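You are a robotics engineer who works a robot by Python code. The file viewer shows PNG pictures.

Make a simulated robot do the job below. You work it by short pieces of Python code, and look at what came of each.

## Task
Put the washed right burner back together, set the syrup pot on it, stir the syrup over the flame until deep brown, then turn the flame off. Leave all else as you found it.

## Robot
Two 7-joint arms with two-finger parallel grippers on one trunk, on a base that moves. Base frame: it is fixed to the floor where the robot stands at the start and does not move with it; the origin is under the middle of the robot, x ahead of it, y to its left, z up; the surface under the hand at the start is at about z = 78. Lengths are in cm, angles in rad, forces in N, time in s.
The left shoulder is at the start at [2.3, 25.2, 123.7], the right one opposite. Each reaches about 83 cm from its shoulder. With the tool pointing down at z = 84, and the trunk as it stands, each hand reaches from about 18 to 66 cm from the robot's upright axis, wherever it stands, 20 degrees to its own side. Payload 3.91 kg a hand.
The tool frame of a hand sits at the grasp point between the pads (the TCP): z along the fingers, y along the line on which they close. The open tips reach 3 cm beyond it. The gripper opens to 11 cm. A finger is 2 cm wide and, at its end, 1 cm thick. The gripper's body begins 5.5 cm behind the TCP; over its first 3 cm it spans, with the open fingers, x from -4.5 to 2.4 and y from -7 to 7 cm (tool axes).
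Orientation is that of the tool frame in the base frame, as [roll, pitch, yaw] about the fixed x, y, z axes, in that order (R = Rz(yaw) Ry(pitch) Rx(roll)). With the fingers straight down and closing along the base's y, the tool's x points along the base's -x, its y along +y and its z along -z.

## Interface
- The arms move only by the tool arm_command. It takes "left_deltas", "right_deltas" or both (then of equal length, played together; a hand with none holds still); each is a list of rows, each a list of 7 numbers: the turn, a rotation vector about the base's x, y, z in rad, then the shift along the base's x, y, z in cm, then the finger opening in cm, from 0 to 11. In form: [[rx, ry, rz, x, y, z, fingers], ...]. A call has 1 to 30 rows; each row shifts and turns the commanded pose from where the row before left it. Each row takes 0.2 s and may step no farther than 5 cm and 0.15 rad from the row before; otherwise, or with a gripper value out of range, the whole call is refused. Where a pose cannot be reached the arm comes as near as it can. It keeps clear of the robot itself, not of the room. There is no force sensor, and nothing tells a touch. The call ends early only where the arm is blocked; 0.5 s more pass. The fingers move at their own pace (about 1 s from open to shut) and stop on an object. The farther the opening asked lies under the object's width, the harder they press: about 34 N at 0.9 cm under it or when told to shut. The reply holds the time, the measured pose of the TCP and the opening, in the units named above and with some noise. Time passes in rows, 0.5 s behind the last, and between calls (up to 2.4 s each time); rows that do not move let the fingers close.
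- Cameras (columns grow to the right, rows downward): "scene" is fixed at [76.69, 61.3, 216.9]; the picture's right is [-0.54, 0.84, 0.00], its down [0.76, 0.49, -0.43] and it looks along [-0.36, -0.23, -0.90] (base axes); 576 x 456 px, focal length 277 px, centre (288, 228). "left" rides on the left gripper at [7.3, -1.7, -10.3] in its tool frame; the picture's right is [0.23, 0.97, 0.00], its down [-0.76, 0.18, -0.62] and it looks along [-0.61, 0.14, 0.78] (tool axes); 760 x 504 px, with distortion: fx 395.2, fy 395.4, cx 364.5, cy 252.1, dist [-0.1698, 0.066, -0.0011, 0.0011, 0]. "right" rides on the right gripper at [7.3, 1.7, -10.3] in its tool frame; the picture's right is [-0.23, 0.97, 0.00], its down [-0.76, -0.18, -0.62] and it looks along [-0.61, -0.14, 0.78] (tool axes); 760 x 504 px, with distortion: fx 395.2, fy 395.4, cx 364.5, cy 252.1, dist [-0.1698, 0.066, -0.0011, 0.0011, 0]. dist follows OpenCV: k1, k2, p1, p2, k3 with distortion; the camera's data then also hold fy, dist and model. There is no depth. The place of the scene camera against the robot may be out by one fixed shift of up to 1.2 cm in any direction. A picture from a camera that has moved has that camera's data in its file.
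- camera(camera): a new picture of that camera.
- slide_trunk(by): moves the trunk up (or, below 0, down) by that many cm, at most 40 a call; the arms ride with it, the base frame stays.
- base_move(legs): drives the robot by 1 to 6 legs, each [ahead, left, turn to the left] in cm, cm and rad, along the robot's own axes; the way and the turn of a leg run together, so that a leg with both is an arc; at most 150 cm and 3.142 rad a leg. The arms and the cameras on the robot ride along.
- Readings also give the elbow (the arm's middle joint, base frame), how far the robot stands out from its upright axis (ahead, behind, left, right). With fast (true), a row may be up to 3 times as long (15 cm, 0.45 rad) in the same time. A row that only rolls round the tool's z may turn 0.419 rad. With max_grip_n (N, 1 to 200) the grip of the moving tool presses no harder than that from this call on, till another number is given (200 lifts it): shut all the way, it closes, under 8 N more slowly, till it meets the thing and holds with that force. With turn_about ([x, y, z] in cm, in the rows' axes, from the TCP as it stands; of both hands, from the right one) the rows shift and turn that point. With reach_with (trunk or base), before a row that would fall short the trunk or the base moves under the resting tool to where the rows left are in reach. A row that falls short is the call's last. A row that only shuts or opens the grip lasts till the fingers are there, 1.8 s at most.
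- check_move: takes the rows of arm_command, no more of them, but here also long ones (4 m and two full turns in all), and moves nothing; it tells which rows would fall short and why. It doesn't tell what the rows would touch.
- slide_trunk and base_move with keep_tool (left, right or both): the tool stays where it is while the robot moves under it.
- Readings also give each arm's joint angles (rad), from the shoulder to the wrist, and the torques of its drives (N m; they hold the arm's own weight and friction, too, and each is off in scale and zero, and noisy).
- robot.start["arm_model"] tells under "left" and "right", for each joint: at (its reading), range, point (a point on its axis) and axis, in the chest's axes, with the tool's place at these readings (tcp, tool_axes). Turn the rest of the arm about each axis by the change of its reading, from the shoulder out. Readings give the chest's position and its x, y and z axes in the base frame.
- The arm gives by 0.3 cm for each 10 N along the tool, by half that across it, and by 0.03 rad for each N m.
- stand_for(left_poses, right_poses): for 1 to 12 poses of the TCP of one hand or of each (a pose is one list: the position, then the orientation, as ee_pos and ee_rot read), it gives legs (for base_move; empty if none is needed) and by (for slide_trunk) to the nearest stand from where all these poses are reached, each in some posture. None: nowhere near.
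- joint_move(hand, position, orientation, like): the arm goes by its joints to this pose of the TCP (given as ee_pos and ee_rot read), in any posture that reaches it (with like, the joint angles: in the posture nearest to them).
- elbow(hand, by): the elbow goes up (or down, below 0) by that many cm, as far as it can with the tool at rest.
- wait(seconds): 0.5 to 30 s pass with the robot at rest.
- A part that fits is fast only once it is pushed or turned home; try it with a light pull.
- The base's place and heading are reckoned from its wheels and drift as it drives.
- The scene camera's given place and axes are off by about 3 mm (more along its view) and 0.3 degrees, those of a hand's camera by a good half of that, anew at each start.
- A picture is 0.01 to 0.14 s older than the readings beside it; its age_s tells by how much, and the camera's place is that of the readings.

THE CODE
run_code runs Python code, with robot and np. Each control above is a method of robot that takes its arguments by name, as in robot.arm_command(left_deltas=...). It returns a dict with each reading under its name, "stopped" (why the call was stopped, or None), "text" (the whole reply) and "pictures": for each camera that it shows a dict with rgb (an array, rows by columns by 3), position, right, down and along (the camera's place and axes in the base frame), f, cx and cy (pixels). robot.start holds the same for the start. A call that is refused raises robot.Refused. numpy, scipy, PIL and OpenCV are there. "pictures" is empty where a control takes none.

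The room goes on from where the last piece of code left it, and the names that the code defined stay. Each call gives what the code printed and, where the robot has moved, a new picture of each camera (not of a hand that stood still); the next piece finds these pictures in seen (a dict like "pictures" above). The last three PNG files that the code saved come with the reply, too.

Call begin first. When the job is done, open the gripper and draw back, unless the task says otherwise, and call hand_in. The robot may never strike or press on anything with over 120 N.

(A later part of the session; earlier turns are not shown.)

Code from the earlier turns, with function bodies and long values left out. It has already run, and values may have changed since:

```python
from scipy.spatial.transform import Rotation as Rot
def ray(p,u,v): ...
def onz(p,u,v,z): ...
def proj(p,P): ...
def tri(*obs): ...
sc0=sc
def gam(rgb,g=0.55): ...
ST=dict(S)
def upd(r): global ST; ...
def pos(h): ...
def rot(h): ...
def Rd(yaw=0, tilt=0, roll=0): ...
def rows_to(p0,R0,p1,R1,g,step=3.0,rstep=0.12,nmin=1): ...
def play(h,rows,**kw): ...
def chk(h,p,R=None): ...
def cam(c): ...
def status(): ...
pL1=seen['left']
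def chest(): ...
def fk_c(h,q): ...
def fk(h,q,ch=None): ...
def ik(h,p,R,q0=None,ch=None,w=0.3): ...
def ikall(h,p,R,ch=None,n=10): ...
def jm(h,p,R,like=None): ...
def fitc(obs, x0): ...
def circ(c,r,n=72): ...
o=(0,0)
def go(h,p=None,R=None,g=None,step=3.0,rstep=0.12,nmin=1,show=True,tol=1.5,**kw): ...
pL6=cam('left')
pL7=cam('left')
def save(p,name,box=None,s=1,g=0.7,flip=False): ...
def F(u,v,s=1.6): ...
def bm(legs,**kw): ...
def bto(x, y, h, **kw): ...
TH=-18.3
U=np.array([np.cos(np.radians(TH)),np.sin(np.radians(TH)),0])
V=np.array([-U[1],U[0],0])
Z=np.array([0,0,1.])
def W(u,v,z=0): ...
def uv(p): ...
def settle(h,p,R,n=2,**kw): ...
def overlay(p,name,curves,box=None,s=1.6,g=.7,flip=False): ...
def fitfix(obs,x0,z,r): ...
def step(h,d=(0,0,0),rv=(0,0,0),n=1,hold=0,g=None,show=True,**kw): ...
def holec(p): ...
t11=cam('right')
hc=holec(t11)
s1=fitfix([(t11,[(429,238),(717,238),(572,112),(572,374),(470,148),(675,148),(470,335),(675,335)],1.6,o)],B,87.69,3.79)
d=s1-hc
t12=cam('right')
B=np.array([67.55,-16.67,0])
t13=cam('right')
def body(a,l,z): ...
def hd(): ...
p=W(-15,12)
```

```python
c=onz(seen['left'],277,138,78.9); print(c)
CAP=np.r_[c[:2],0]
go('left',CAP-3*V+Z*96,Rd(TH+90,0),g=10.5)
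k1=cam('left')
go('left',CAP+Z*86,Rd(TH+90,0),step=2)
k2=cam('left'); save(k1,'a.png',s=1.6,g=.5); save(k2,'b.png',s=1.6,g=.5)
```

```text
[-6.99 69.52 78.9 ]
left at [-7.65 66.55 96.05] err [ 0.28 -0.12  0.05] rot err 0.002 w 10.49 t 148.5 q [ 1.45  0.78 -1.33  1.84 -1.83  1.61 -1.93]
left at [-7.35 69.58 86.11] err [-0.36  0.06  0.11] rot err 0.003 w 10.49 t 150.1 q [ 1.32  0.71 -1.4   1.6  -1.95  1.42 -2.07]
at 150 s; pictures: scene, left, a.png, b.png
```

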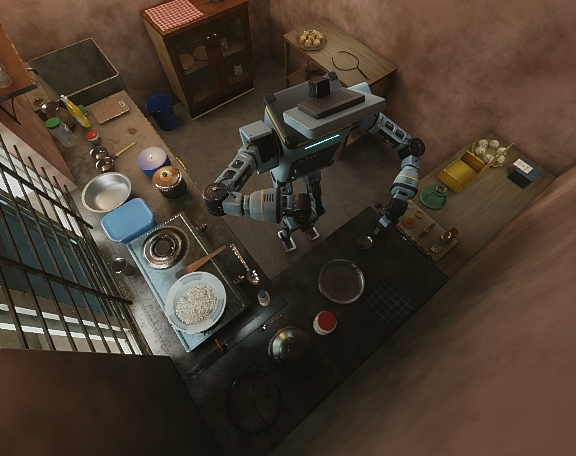

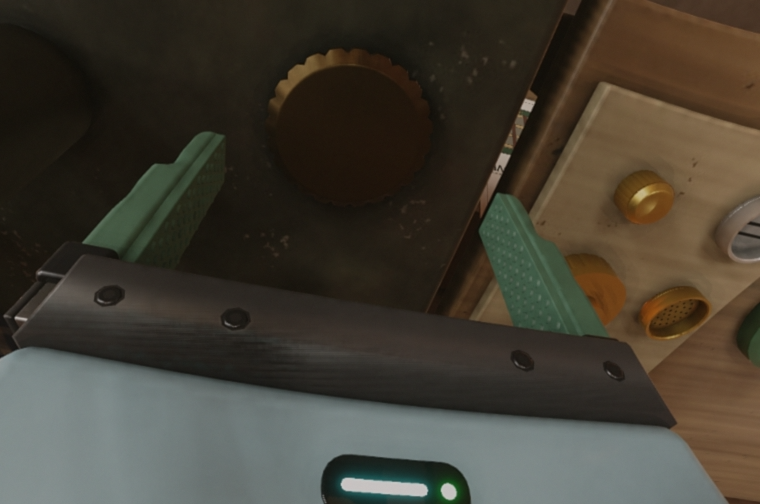

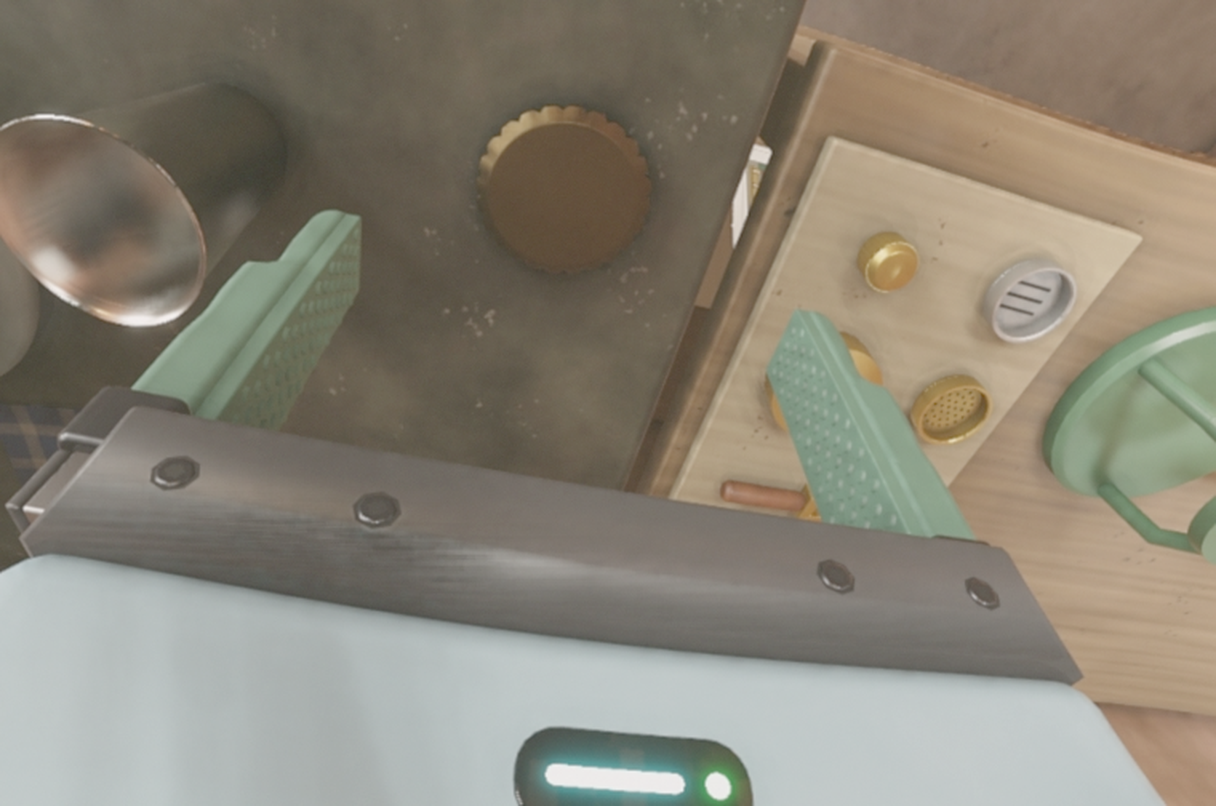

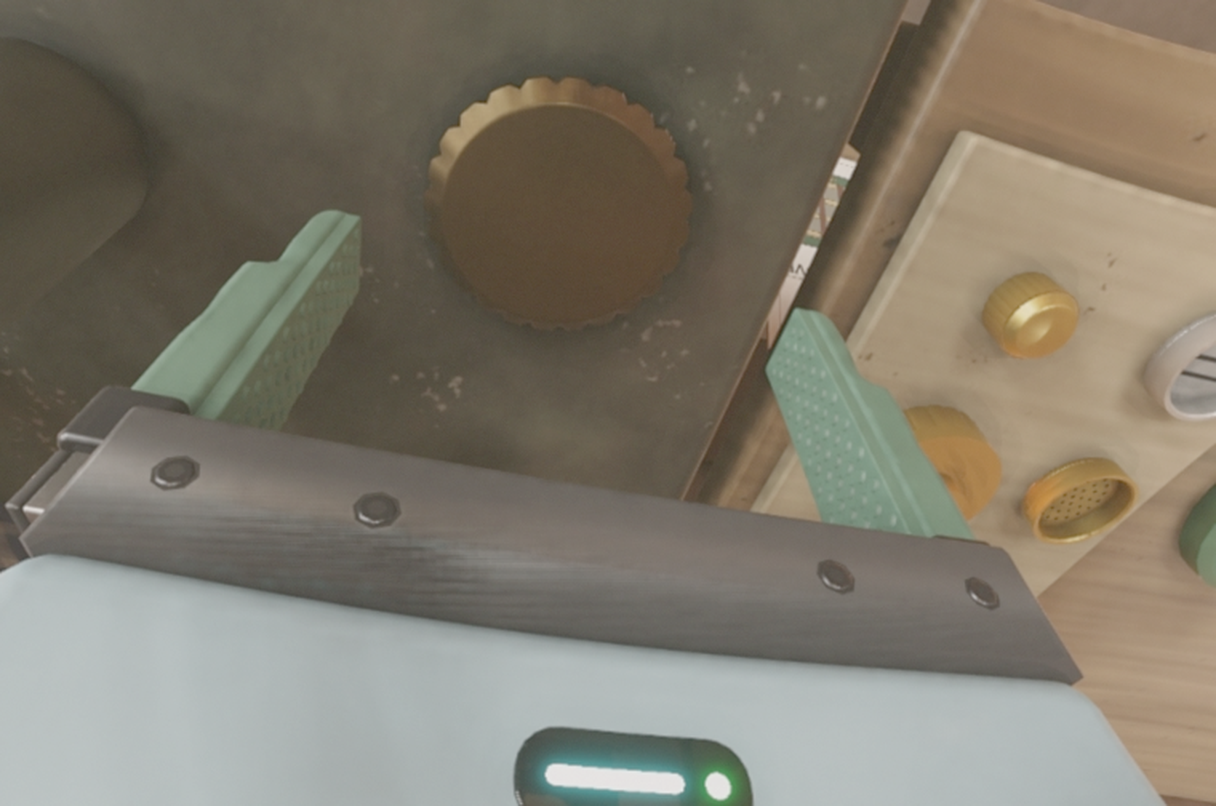

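```python
ctop=fitc([(k2,[(441,215),(560,105),(685,215),(560,322),(470,140),(650,135)],1.6,o),(k1,[(485,195),(563,122),(647,195),(563,270)],1.6,o)],[-7,69,79,3.6])
cb=fitfix([(k2,[(428,190),(555,77),(692,200),(462,112),(650,110),(560,331)],1.6,o)],CAP,78.1,3.9)
CAP=cb
go('left',CAP+Z*83,Rd(TH+90,0),g=10,step=1.5)
step('left',CAP+Z*81.25-pos('left'),n=3,hold=1)
k3=cam('left'); save(k3,'a.png',s=1.6,g=.5)
```

```text
circle [-6.58 69.64 78.04  3.67] rms 0.094
centre [-6.47 69.28] res [0.1  0.06 0.13 0.16 0.13 0.31]
left at [-6.38 69.43 82.97] err [ 0.09  0.15 -0.03] rot err 0.008 w 10.0 t 151.1 q [ 1.28  0.65 -1.42  1.51 -1.98  1.38 -2.09]
left [-6.37 69.13 81.28] w 10.0 tq [17.02  3.12  7.5   2.46 -0.14  0.12 -0.01] t 152.0
at 152 s; pictures: scene, left, a.png
```

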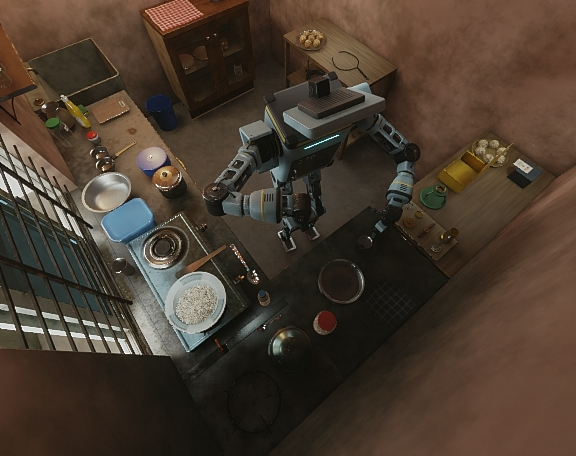

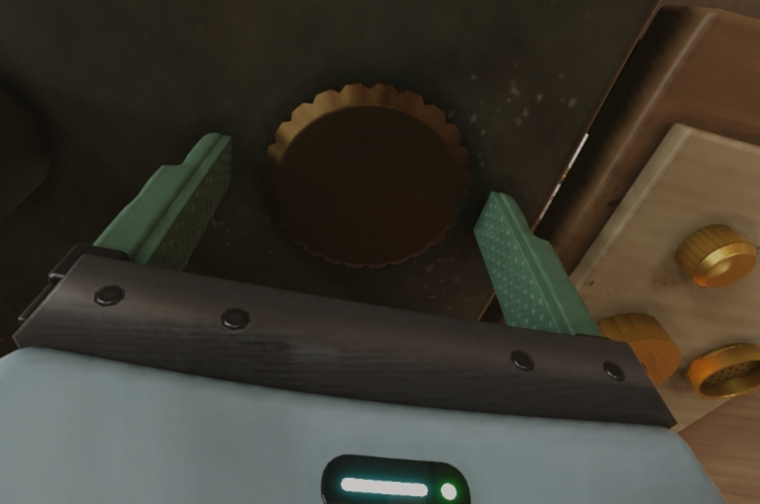

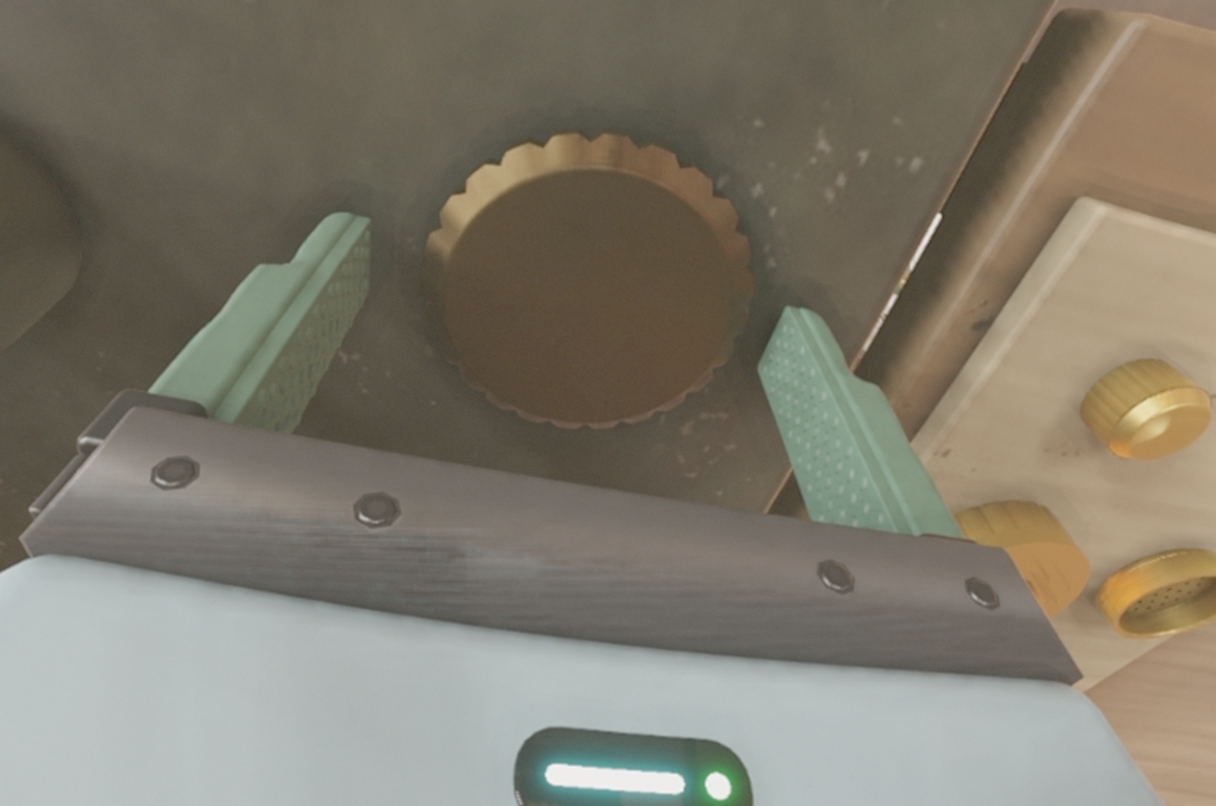

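```python
step('left',-0.3*U,hold=1)
for i in range(3): step('left',Z*(-0.15),hold=1)
```

```text
left [-6.63 69.34 81.22] w 10.0 tq [16.23  3.08  7.36  2.34 -0.06  0.09 -0.03] t 152.5
left [-6.68 69.26 81.19] w 10.0 tq [16.11  2.43  7.03  1.84 -0.13  0.05 -0.04] t 153.0
left [-6.87 69.38 81.09] w 9.98 tq [16.54  2.23  7.22  1.64 -0.17 -0.14 -0.01] t 153.5
left [-6.85 69.39 81.08] w 10.0 tq [15.36  3.33  6.69  1.94 -0.08  0.   -0.01] t 154.0
at 154 s; pictures: scene, left
```

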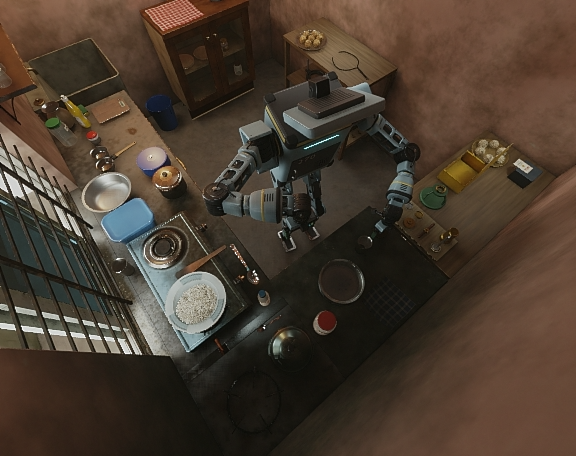

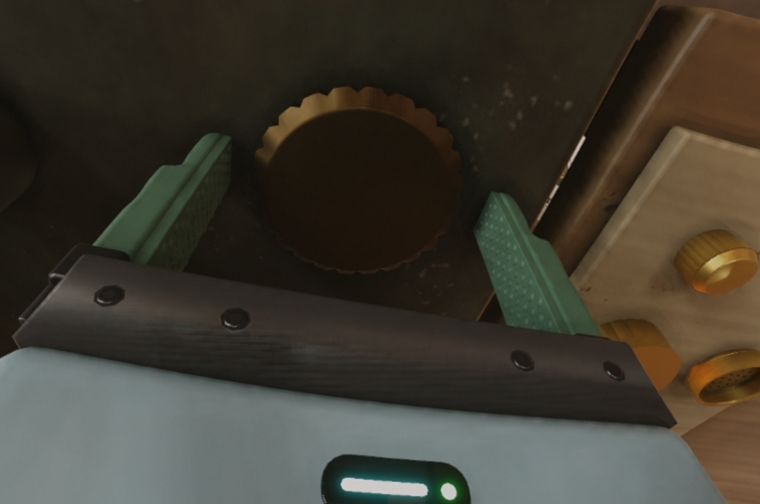

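```python
step('left',g=0,hold=2,max_grip_n=20)
k4=cam('left'); save(k4,'a.png',s=1.2,g=.5)
step('left',Z*2,n=4,hold=1)
k5=cam('left'); save(k5,'b.png',s=1.2,g=.5)
```

```text
left [-6.86 69.36 81.07] w 7.93 tq [15.14  3.49  6.33  1.85 -0.12  0.16 -0.05] t 155.6
left [-6.79 69.26 82.78] w 7.93 tq [17.34  2.97  7.83  2.36 -0.12  0.1  -0.03] t 156.8
at 157 s; pictures: scene, left, a.png, b.png
```

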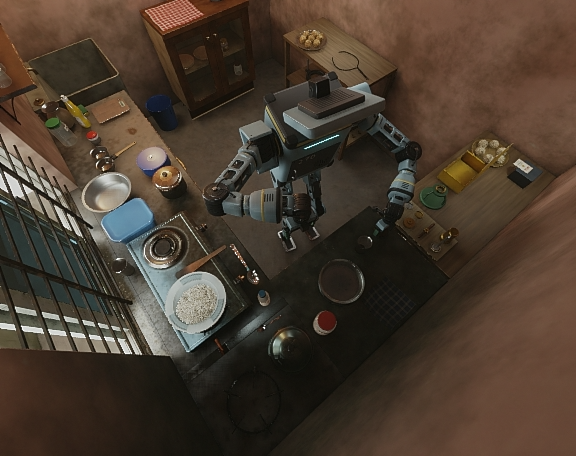

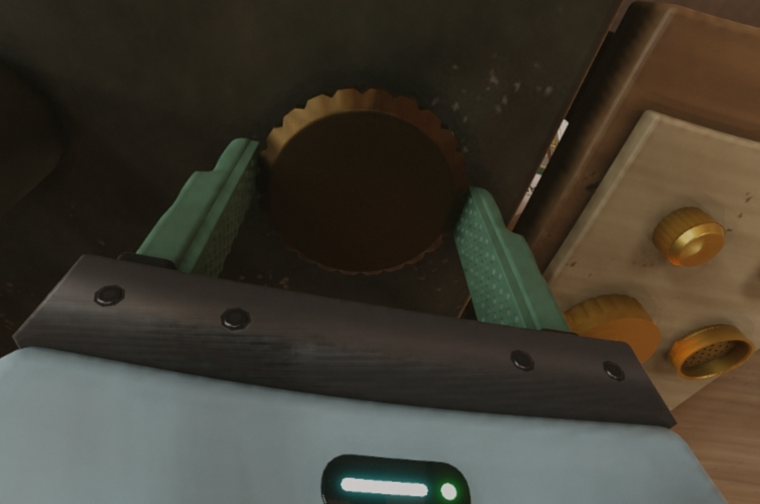

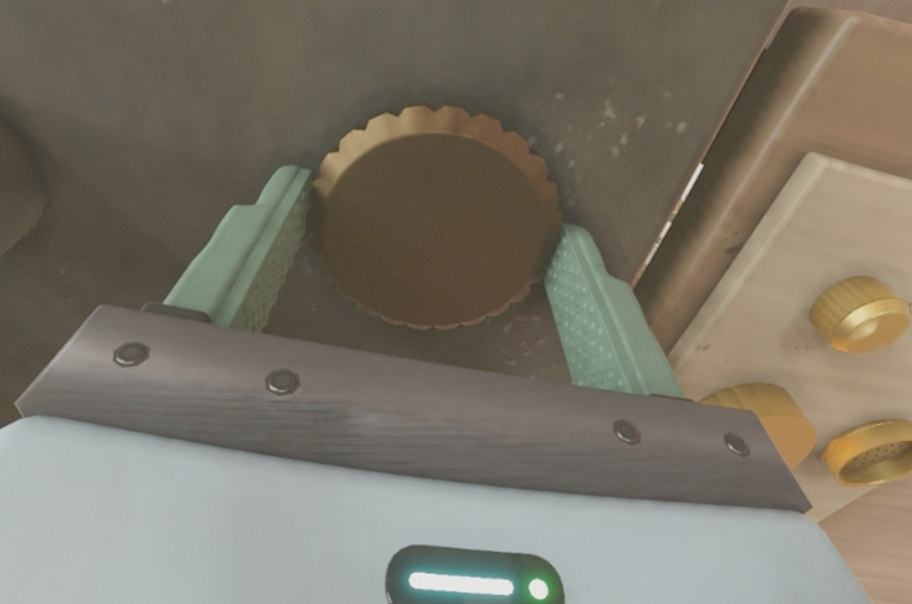

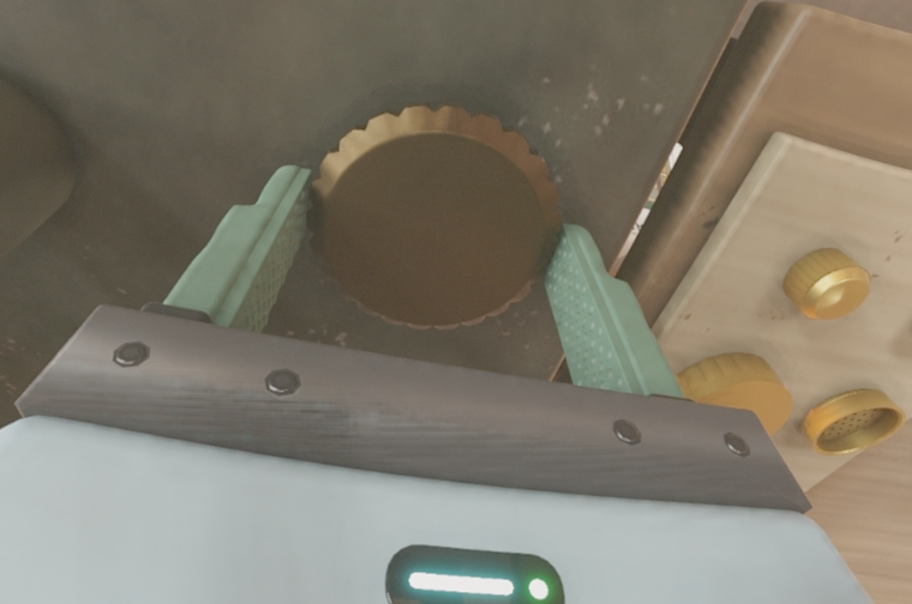

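```python
go('left',pos('left')*[1,1,0]+Z*98,step=2)
go('left',body(45,20,108),Rd(hd(),0),step=2)
x,y,h=ST['robot x, y, heading']
bto(x,y,TH)
p=W(9,-10); bto(p[0],p[1],TH)
```

```text
left at [-6.77 69.21 97.96] err [ 0.02 -0.05 -0.04] rot err 0.000 w 7.93 t 158.8 q [ 1.52  0.74 -1.34  1.73 -1.78  1.63 -2.  ]
left at [ -6.31  65.06 107.89] err [ 0.16  0.01 -0.11] rot err 0.008 w 7.93 t 160.5 q [ 1.68  0.74 -1.28  1.89 -1.61  1.79 -2.01]
base [-10.64, 16.31, -0.305] L [ 38.16  21.87 107.9 ] R [ 19.87 -19.65 111.9 ] t 164.3
base [4.82, -11.89, -0.321] L [ 53.82  -7.44 108.05] R [ 35.01 -48.45 111.68] t 167.6
at 168 s; pictures: scene, right, left
```

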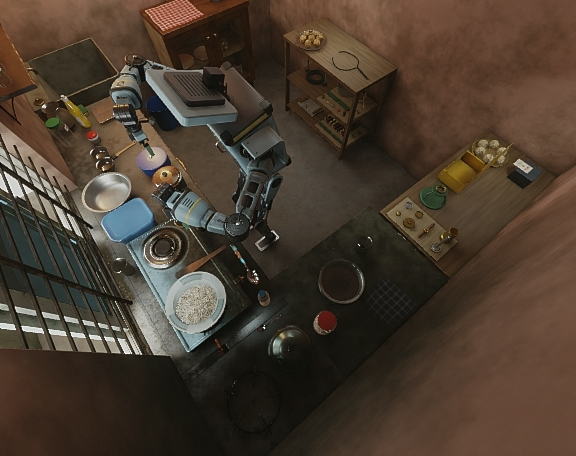

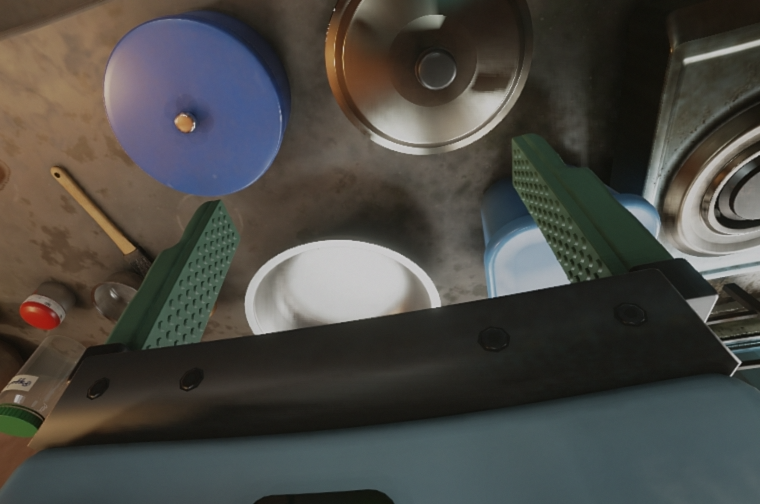

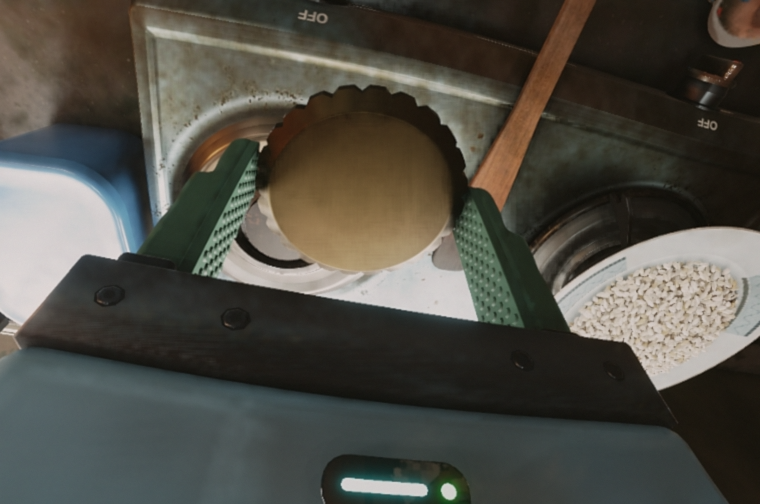

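```python
print(onz(seen['left'],312,17,85.7))
go('left',B+Z*103,Rd(TH,0),step=2)
k6=cam('left'); overlay(k6,'a.png',[circ(B+Z*87.69,3.79),circ(B+Z*86.9,5.42),circ(B+Z*86,10.6)])
```

```text
[ 49.62 -10.95  85.7 ]
left at [ 67.55 -16.64 102.77] err [ 0.    0.03 -0.23] rot err 0.006 w 7.93 t 169.9 q [ 1.7   0.32 -1.37  1.03 -1.76  1.65 -2.44]
at 170 s; pictures: scene, left, a.png
```

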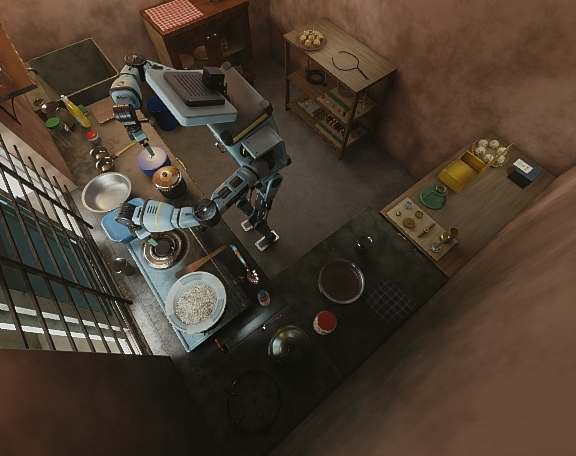

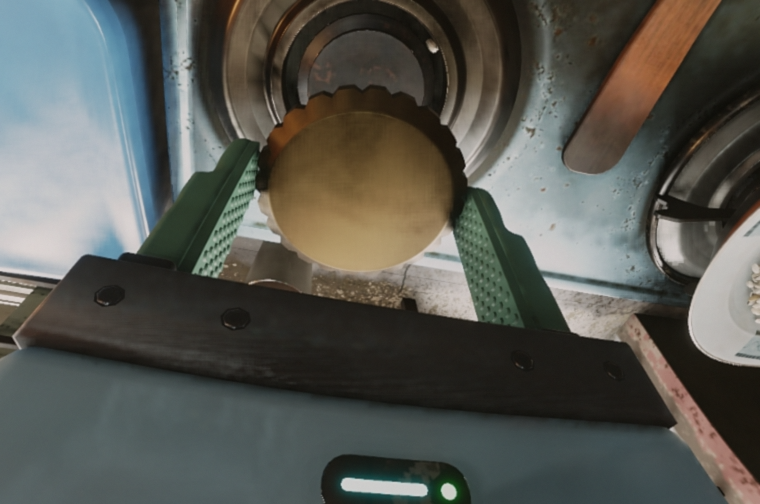

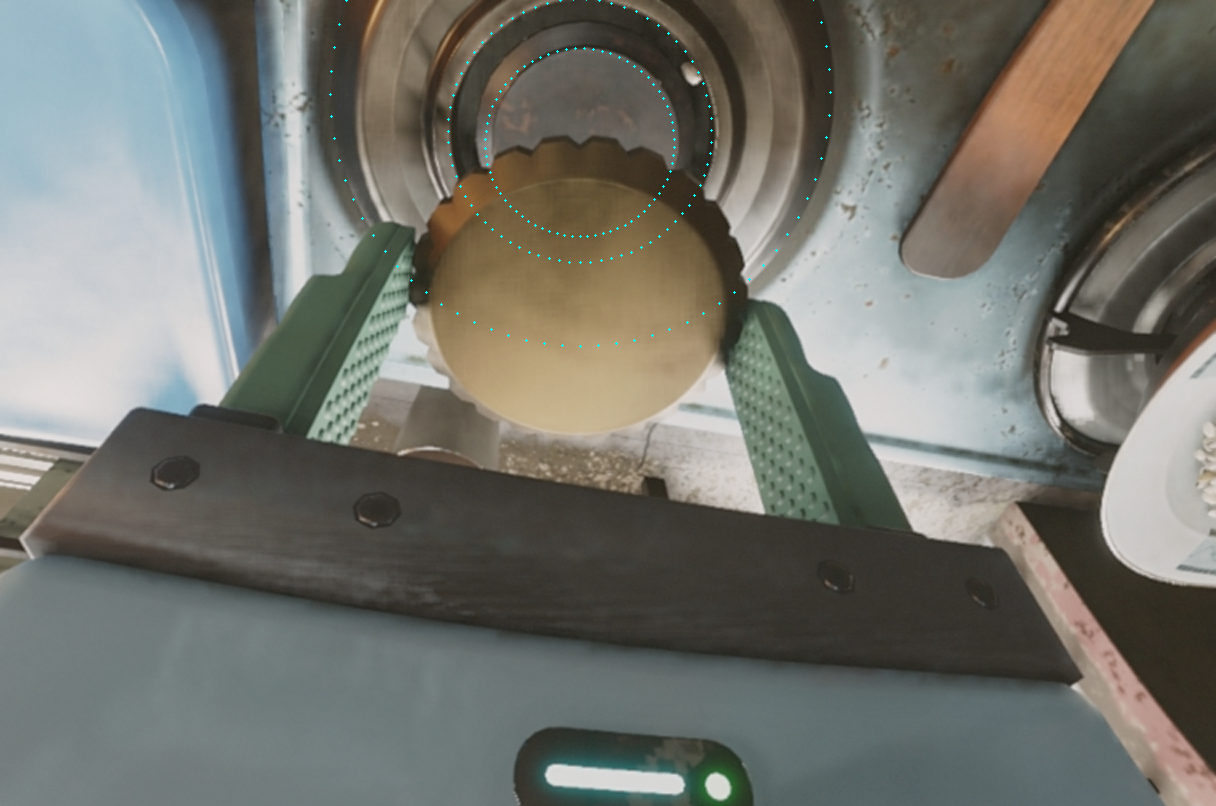

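```python
def capc(p):
    z=p['position'][2]-10.3-2.95
    return fitfix([(p,[(555,136),(600,136),(413,250),(747,292),(462,177),(505,149),(690,172),(735,240),(585,436),(450,388),(700,393)],1.6,o)],pos('left'),z,4.03)
cc=capc(k6); print(pos('left'))
s1=fitfix([(k6,[(492,135),(679,135),(585,48),(520,72),(650,72)],1.6,o)],B,87.69,3.79)
s2=fitfix([(k6,[(450,125),(717,125),(490,36),(680,36)],1.6,o)],B,86.9,5.42)
d=(s1+s2)/2-cc; print(d)
step('left',d+Z*(92.8-pos('left')[2]),n=7,hold=1)
k7=cam('left'); overlay(k7,'a.png',[circ((s1+s2)/2+Z*87.69,3.79),circ((s1+s2)/2+Z*86.9,5.42)])
```

```text
centre [ 67.75 -16.71] res [ 0.07  0.07  0.04  0.05  0.02  0.06  0.08 -0.03  0.1   0.14  0.15]
[ 67.55 -16.64 102.77]
centre [ 67.53 -16.43] res [-0.05 -0.03 -0.03  0.04  0.01]
centre [ 67.44 -16.48] res [ 0.07  0.04 -0.03  0.01]
[-0.26  0.25  0.  ]
left [ 67.32 -16.22  92.94] w 7.93 tq [21.52  0.55  6.4   1.54 -0.11  0.03 -0.03] t 171.7
at 172 s; pictures: scene, left, a.png
```

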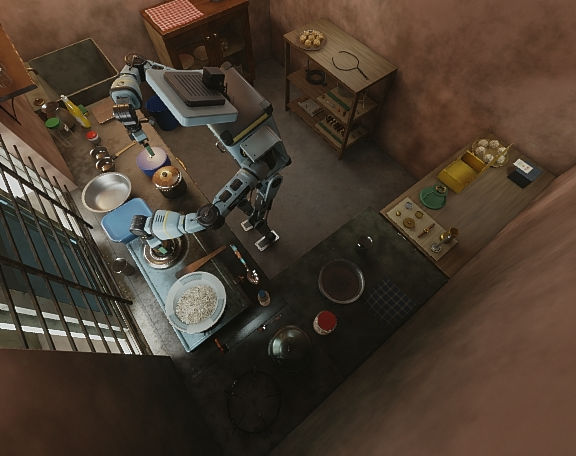

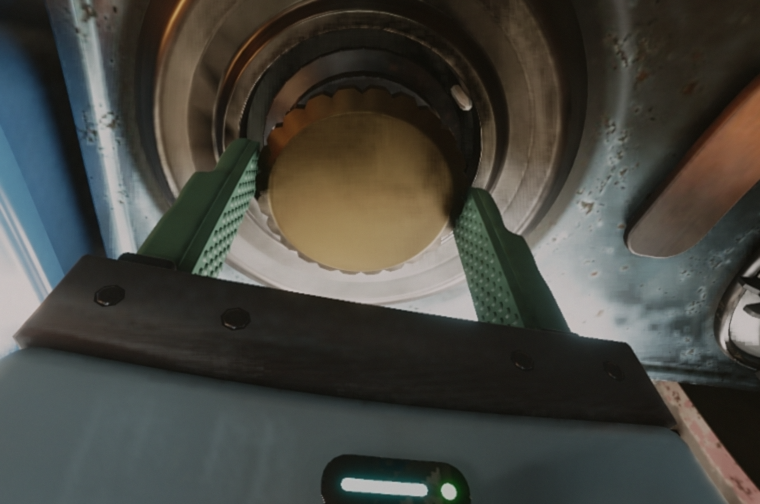

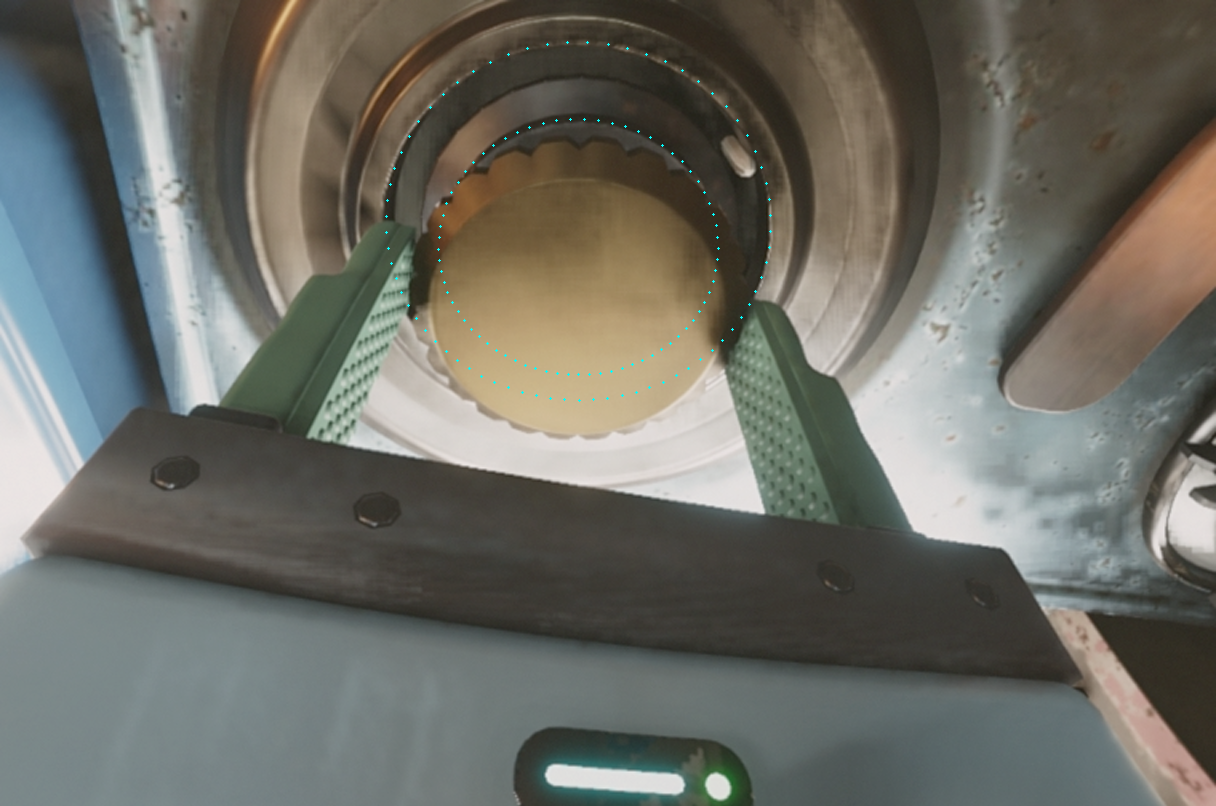

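```python
cc=capc(k7); d=(s1+s2)/2-cc; print(d)
step('left',d*0.7+Z*(-1.6),n=3,hold=1)
for i in range(5): step('left',Z*(-0.2),hold=1)
```

```text
centre [ 67.52 -16.47] res [ 0.07  0.07  0.04  0.05  0.03  0.07  0.08 -0.03  0.12  0.15  0.16]
[-0.04  0.01  0.  ]
left [ 67.31 -16.35  91.4 ] w 7.93 tq [21.87  0.95  6.51  1.38 -0.18  0.09  0.01] t 172.6
left [ 67.2  -16.4   91.13] w 7.93 tq [21.33 -0.19  6.57  1.04 -0.16  0.02 -0.07] t 173.1
left [ 67.12 -16.31  91.01] w 7.93 tq [21.97 -0.23  6.62  1.3  -0.2   0.05 -0.02] t 173.6
left [ 67.26 -16.33  90.74] w 7.93 tq [21.93  0.    6.43  1.35 -0.04  0.22  0.02] t 174.5
left [ 67.28 -16.33  90.71] w 7.93 tq [20.31 -0.29  6.03  0.56 -0.15 -0.03 -0.08] t 175.0
left [ 67.28 -16.33  90.7 ] w 7.93 tq [17.89 -0.5   4.59  0.75 -0.05  0.01 -0.06] t 175.5
at 176 s; pictures: scene, left
```

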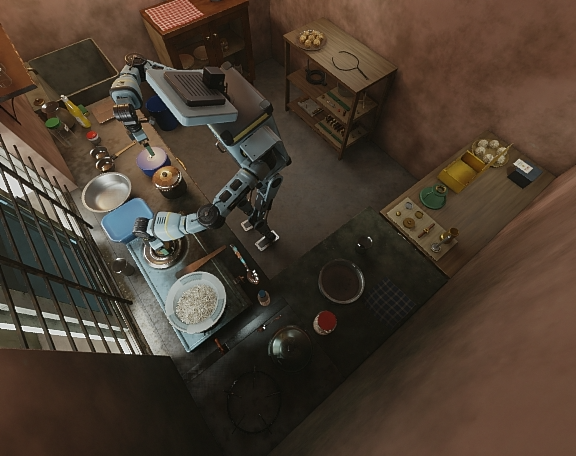

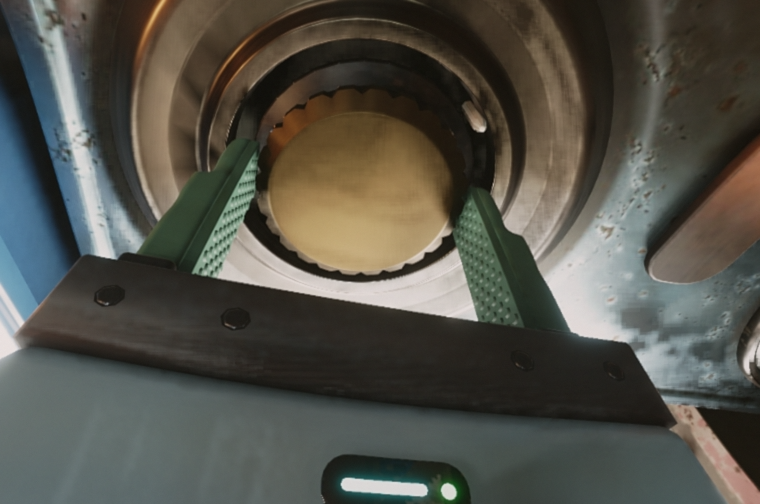

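```python
step('left',Z*0.15)
step('left',g=9.0,hold=2)
step('left',Z*4,n=4,hold=1)
B=(s1+s2)/2
go('left',B-6*U+Z*101,Rd(TH,-12),g=11)
k8=cam('left'); overlay(k8,'a.png',[circ(B+Z*87.69,4.03),circ(B+Z*86.9,5.42)])
go('left',B-17*U+Z*94,Rd(TH,15))
k9=cam('left'); save(k9,'b.png',(200,100,560,320),3.4,.7,True)
```

```text
left [ 67.28 -16.33  90.7 ] w 7.93 tq [18.72 -0.95  5.1   1.6   0.23 -0.02 -0.03] t 175.8
left [ 67.18 -16.38  90.42] w 9.04 tq [20.66 -0.01  6.11  0.79 -0.12  0.18 -0.01] t 176.8
left [ 67.24 -16.49  94.57] w 9.04 tq [21.33 -0.16  6.73  0.88 -0.02  0.2  -0.07] t 178.0
left at [ 61.78 -14.32 100.95] err [-0.01  0.25 -0.05] rot err 0.005 w 11.01 t 179.0 q [ 1.64  0.39 -1.37  1.18 -1.63  1.78 -2.35]
left at [ 51.15 -11.19  94.01] err [-0.2  -0.07  0.01] rot err 0.008 w 11.01 t 180.4 q [ 1.45  0.7  -1.48  2.04 -2.14  1.5  -1.81]
at 180 s; pictures: scene, left, a.png, b.png
```

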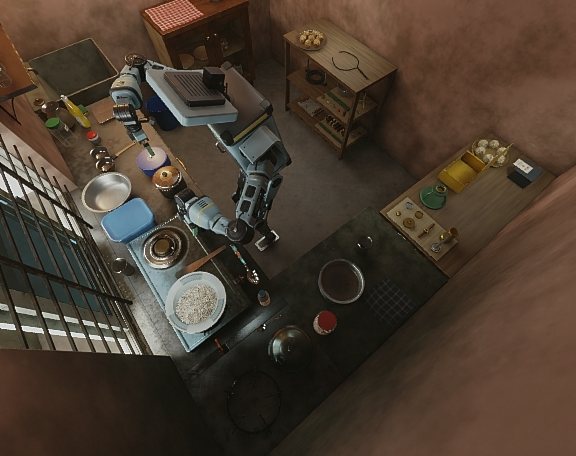

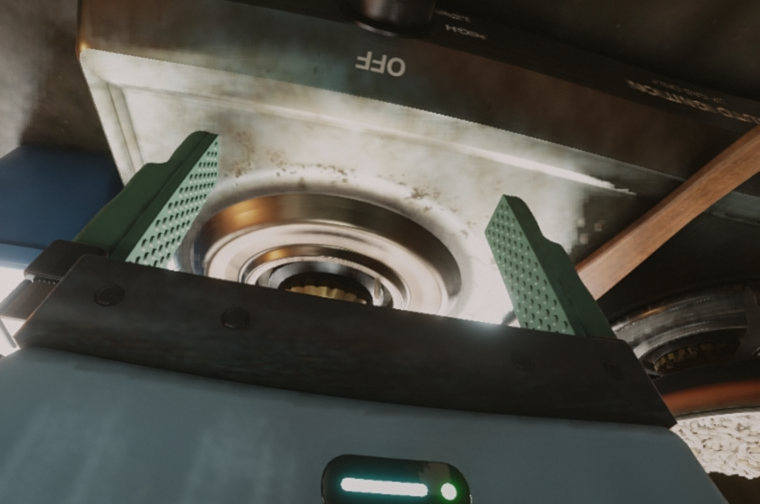

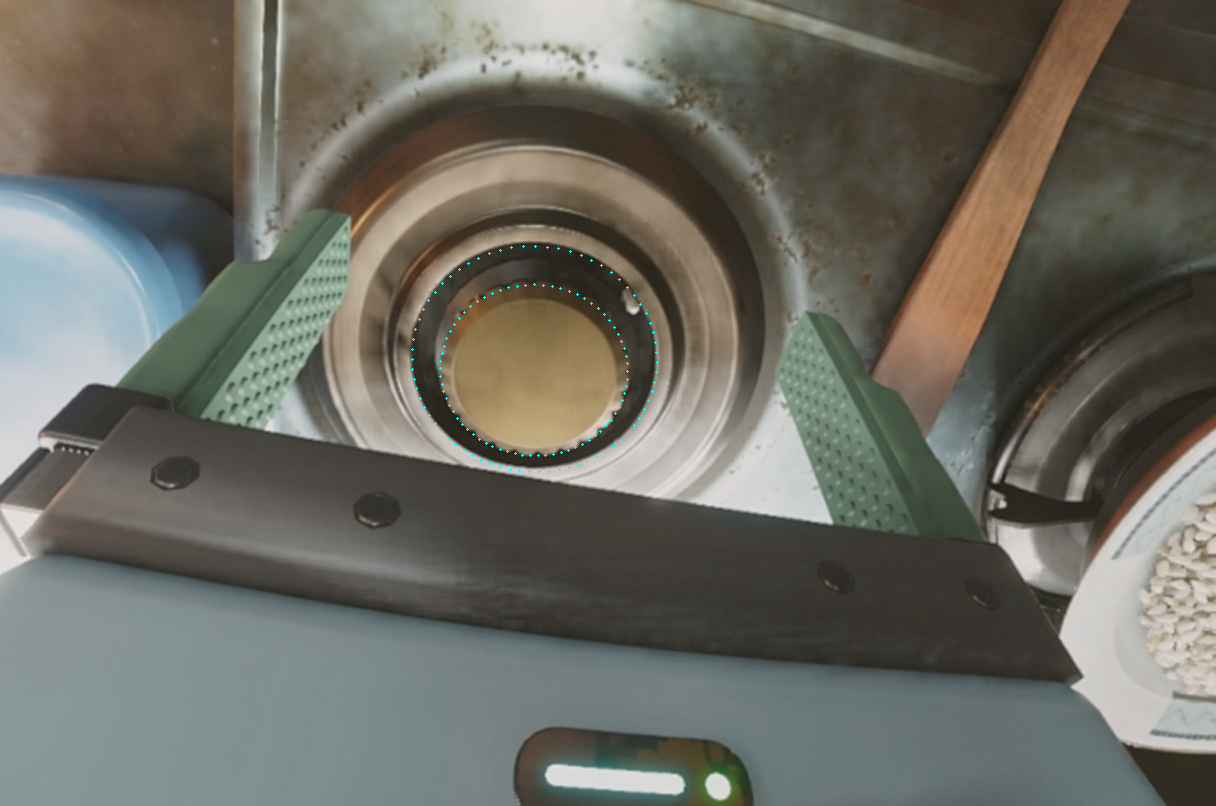

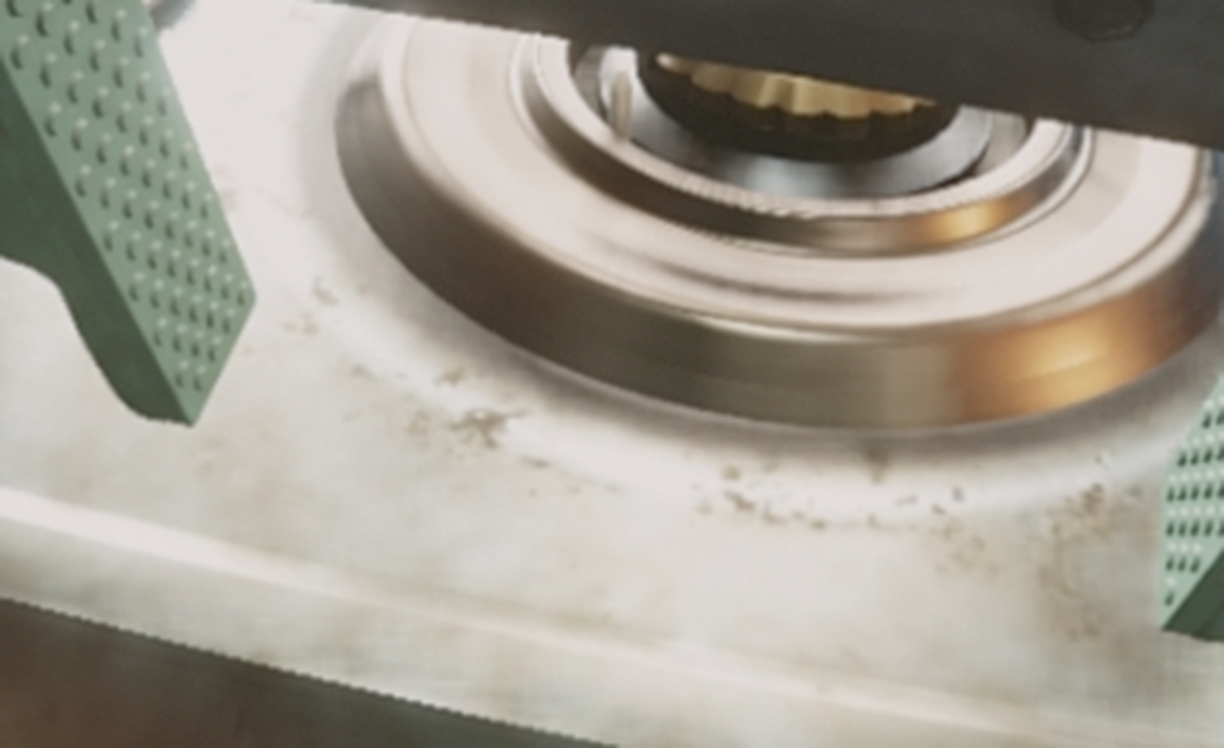

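```python
go('left',B-20*U+Z*112,Rd(TH,0))
def T(*obs):
    X,r=tri(*[(p,u/s,v/s) for p,u,v,s in obs]); return X,uv(X).round(1),r
print('dome knob',T((pL6,754,264,1.6),(pL7,870,328,1.6),(sc0,290,348.5,1)))
print('near prong inner',T((pL6,553,270,1.6),(pL7,612,378,1.6),(sc0,150+416/4,170+866/4,1)))
print('far prong outer a',T((pL6,510,355,1.6),(pL7,553,477,1.6),(sc0,150+331/4,170+1055/4,1)))
print('far prong outer b',T((pL6,641,357,1.6),(pL7,693,474,1.6),(sc0,150+487/4,170+1055/4,1)))
print('side prong outer',T((pL6,428,272,1.6),(pL7,478,386,1.6),(sc0,150+297/4,170+885/4,1)))
print('jar top',T((pL1,735,290,1),(sc0,327,320,1)))
print('bottle top',T((pL1,338,290,1),(sc0,262,293,1)))
sup=fitc([(pL6,[(455,245),(545,192),(565,332),(490,205),(660,305),(500,318)],1.6,o),(pL7,[(503,365),(607,296),(620,453),(545,315),(715,420),(680,310)],1.6,o),(sc0,[(310,925),(523,930),(415,802),(415,1052)],4,(150,170))],[97,58,79,11]); print(uv(sup[:3]))
print('corner wall',T((pL6,556,390,1.6),(pL1,0,0,1))[0] if 0 else uv(onz(pL6,556/1.6,390/1.6,78)))
```

```text
left at [ 48.67 -10.23 111.97] err [ 0.17 -0.05 -0.03] rot err 0.005 w 11.01 t 182.2 q [ 1.84  0.68 -1.36  1.99 -1.46  1.77 -1.82]
dome knob (array([71.67, 59.97, 94.1 ]), array([49.2, 79.4, 94.1]), [0.27, 0.57, 0.83])
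near prong inner (array([92.23, 54.98, 83.09]), array([70.3, 81.2, 83.1]), [0.39, 0.16, 0.54])
far prong outer a (array([110.15,  57.6 ,  81.95]), array([86.5, 89.3, 82. ]), [0.43, 0.37, 0.75])
far prong outer b (array([101.87,  70.27,  81.84]), array([74.7, 98.7, 81.8]), [0.16, 0.22, 0.37])
side prong outer (array([100.67,  45.44,  81.77]), array([81.3, 74.8, 81.8]), [0.29, 0.27, 0.55])
jar top (array([ 52.99,  67.96, 105.64]), array([ 29. ,  81.2, 105.6]), [3.96, 3.96])
bottle top (array([ 60.72,  40.06, 101.91]), array([ 45.1,  57.1, 101.9]), [1.59, 1.59])
circle [96.77 57.72 79.14 11.02] rms 0.383
[73.75 85.18 79.14]
corner wall [ 94.01 103.51  78.  ]
at 182 s; pictures: scene, left
```

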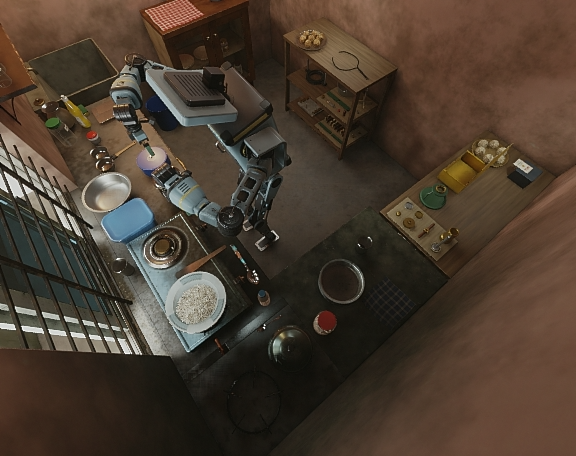

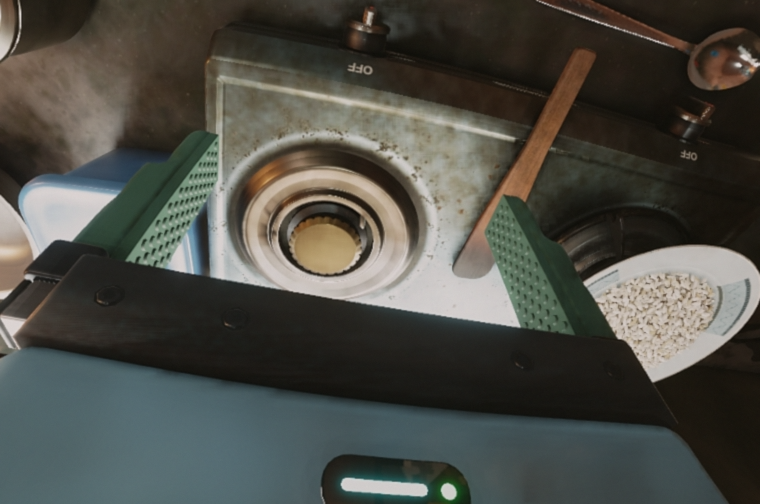

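```python
print('jar top',T((pL1,600,236,1),(sc0,327,320,1)))
print('bottle top',T((pL1,308,228,1),(sc0,262,293,1)))
pl=fitc([(pL7,[(281,190),(240,25),(150,312),(20,285),(262,260)],1.6,o),(sc0,[(422,625),(665,590),(555,487),(530,735)],4,(60,150))],[79,15,95,12]); print(uv(pl[:3]))
def chest_at(u,v,hdg,dz=0):
    c=W(u,v,124+dz)+0.5*U; A=Rot.from_euler('z',TH+hdg,degrees=True).as_matrix()@Rot.from_euler('y',0.23).as_matrix()
    return c,A
for (u,v,hg) in((12,22,0),(12,22,15),(14,24,0),(14,24,15)):
  for tl in (0,15):
    q,e,m=ik('left',W(68.5,79.1,83.5),Rd(TH+49,tl),[1.5,0.8,-1.4,1.0,-1.8,1.4,-2.2],chest_at(u,v,hg))
    print(u,v,hg,tl,q,'err %.2f margin %.2f'%(e,m),uv(fk('left',q,chest_at(u,v,hg))[2][3]))
r=robot.stand_for(left_poses=[list(W(68.5,79.1,83.5))+list(Rd(TH+49,0).as_euler('xyz'))]); print(r['text'])
```

```text
jar top (array([54.28, 66.88, 94.32]), array([30.5, 80.5, 94.3]), [0.33, 0.33])
bottle top (array([60.02, 37.61, 94.47]), array([45.2, 54.6, 94.5]), [0.59, 0.59])
circle [78.58 15.57 95.23 13.29] rms 0.367
[69.72 39.45 95.23]
12 22 0 0 [ 1.41  0.59 -1.39  0.19 -1.59  1.22 -2.71] err 1.64 margin 0.16 [ 41.66  63.38 112.83]
12 22 0 15 [ 1.39  0.82 -1.54  0.72 -1.76  0.99 -2.29] err 0.00 margin 0.68 [ 37.35  69.4  113.56]
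12 22 15 0 [ 1.48  0.31 -1.55  0.19 -1.56  1.15 -2.67] err 6.50 margin 0.15 [ 35.97  61.83 113.43]
12 22 15 15 [ 1.45  0.28 -1.44  0.19 -1.82  0.97 -2.58] err 3.01 margin 0.16 [ 36.1   60.97 112.6 ]
14 24 0 0 [ 1.39  0.72 -1.46  0.48 -1.57  1.22 -2.54] err 0.01 margin 0.45 [ 41.32  68.87 112.99]
14 24 0 15 [ 1.37  0.92 -1.55  0.96 -1.84  1.01 -2.12] err 0.00 margin 0.88 [ 37.04  73.82 114.24]
14 24 15 0 [ 1.47  0.29 -1.53  0.19 -1.58  1.18 -2.66] err 4.28 margin 0.15 [ 38.07  63.44 113.17]
14 24 15 15 [ 1.45  0.27 -1.5   0.2  -1.76  1.   -2.56] err 0.78 margin 0.16 [ 38.17  62.63 112.36]
legs: [[0.0, 37.5, 0.0]]
by: -30.0
at 182 s; pictures: scene
```

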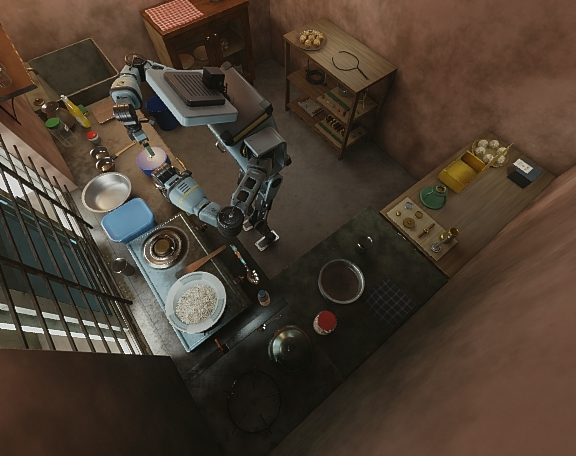

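```python
p=W(12,22.5); bto(p[0],p[1],TH)
print(uv(ST['robot x, y, heading']))
go('left',W(58,62,112),Rd(TH+35,10))
u1=cam('left'); save(u1,'a.png',s=1.6,g=.45)
```

```text
base [18.89, 17.2, -0.312] L [ 62.41  19.26 112.  ] R [ 48.95 -18.94 111.88] t 185.4
[12.53 22.26 -0.31]
left at [ 74.57  40.61 111.94] err [ 0.04 -0.04 -0.06] rot err 0.002 w 11.01 t 187.6 q [ 1.81  1.18 -1.34  1.87 -1.67  1.74 -1.87]
at 188 s; pictures: scene, right, left, a.png
```

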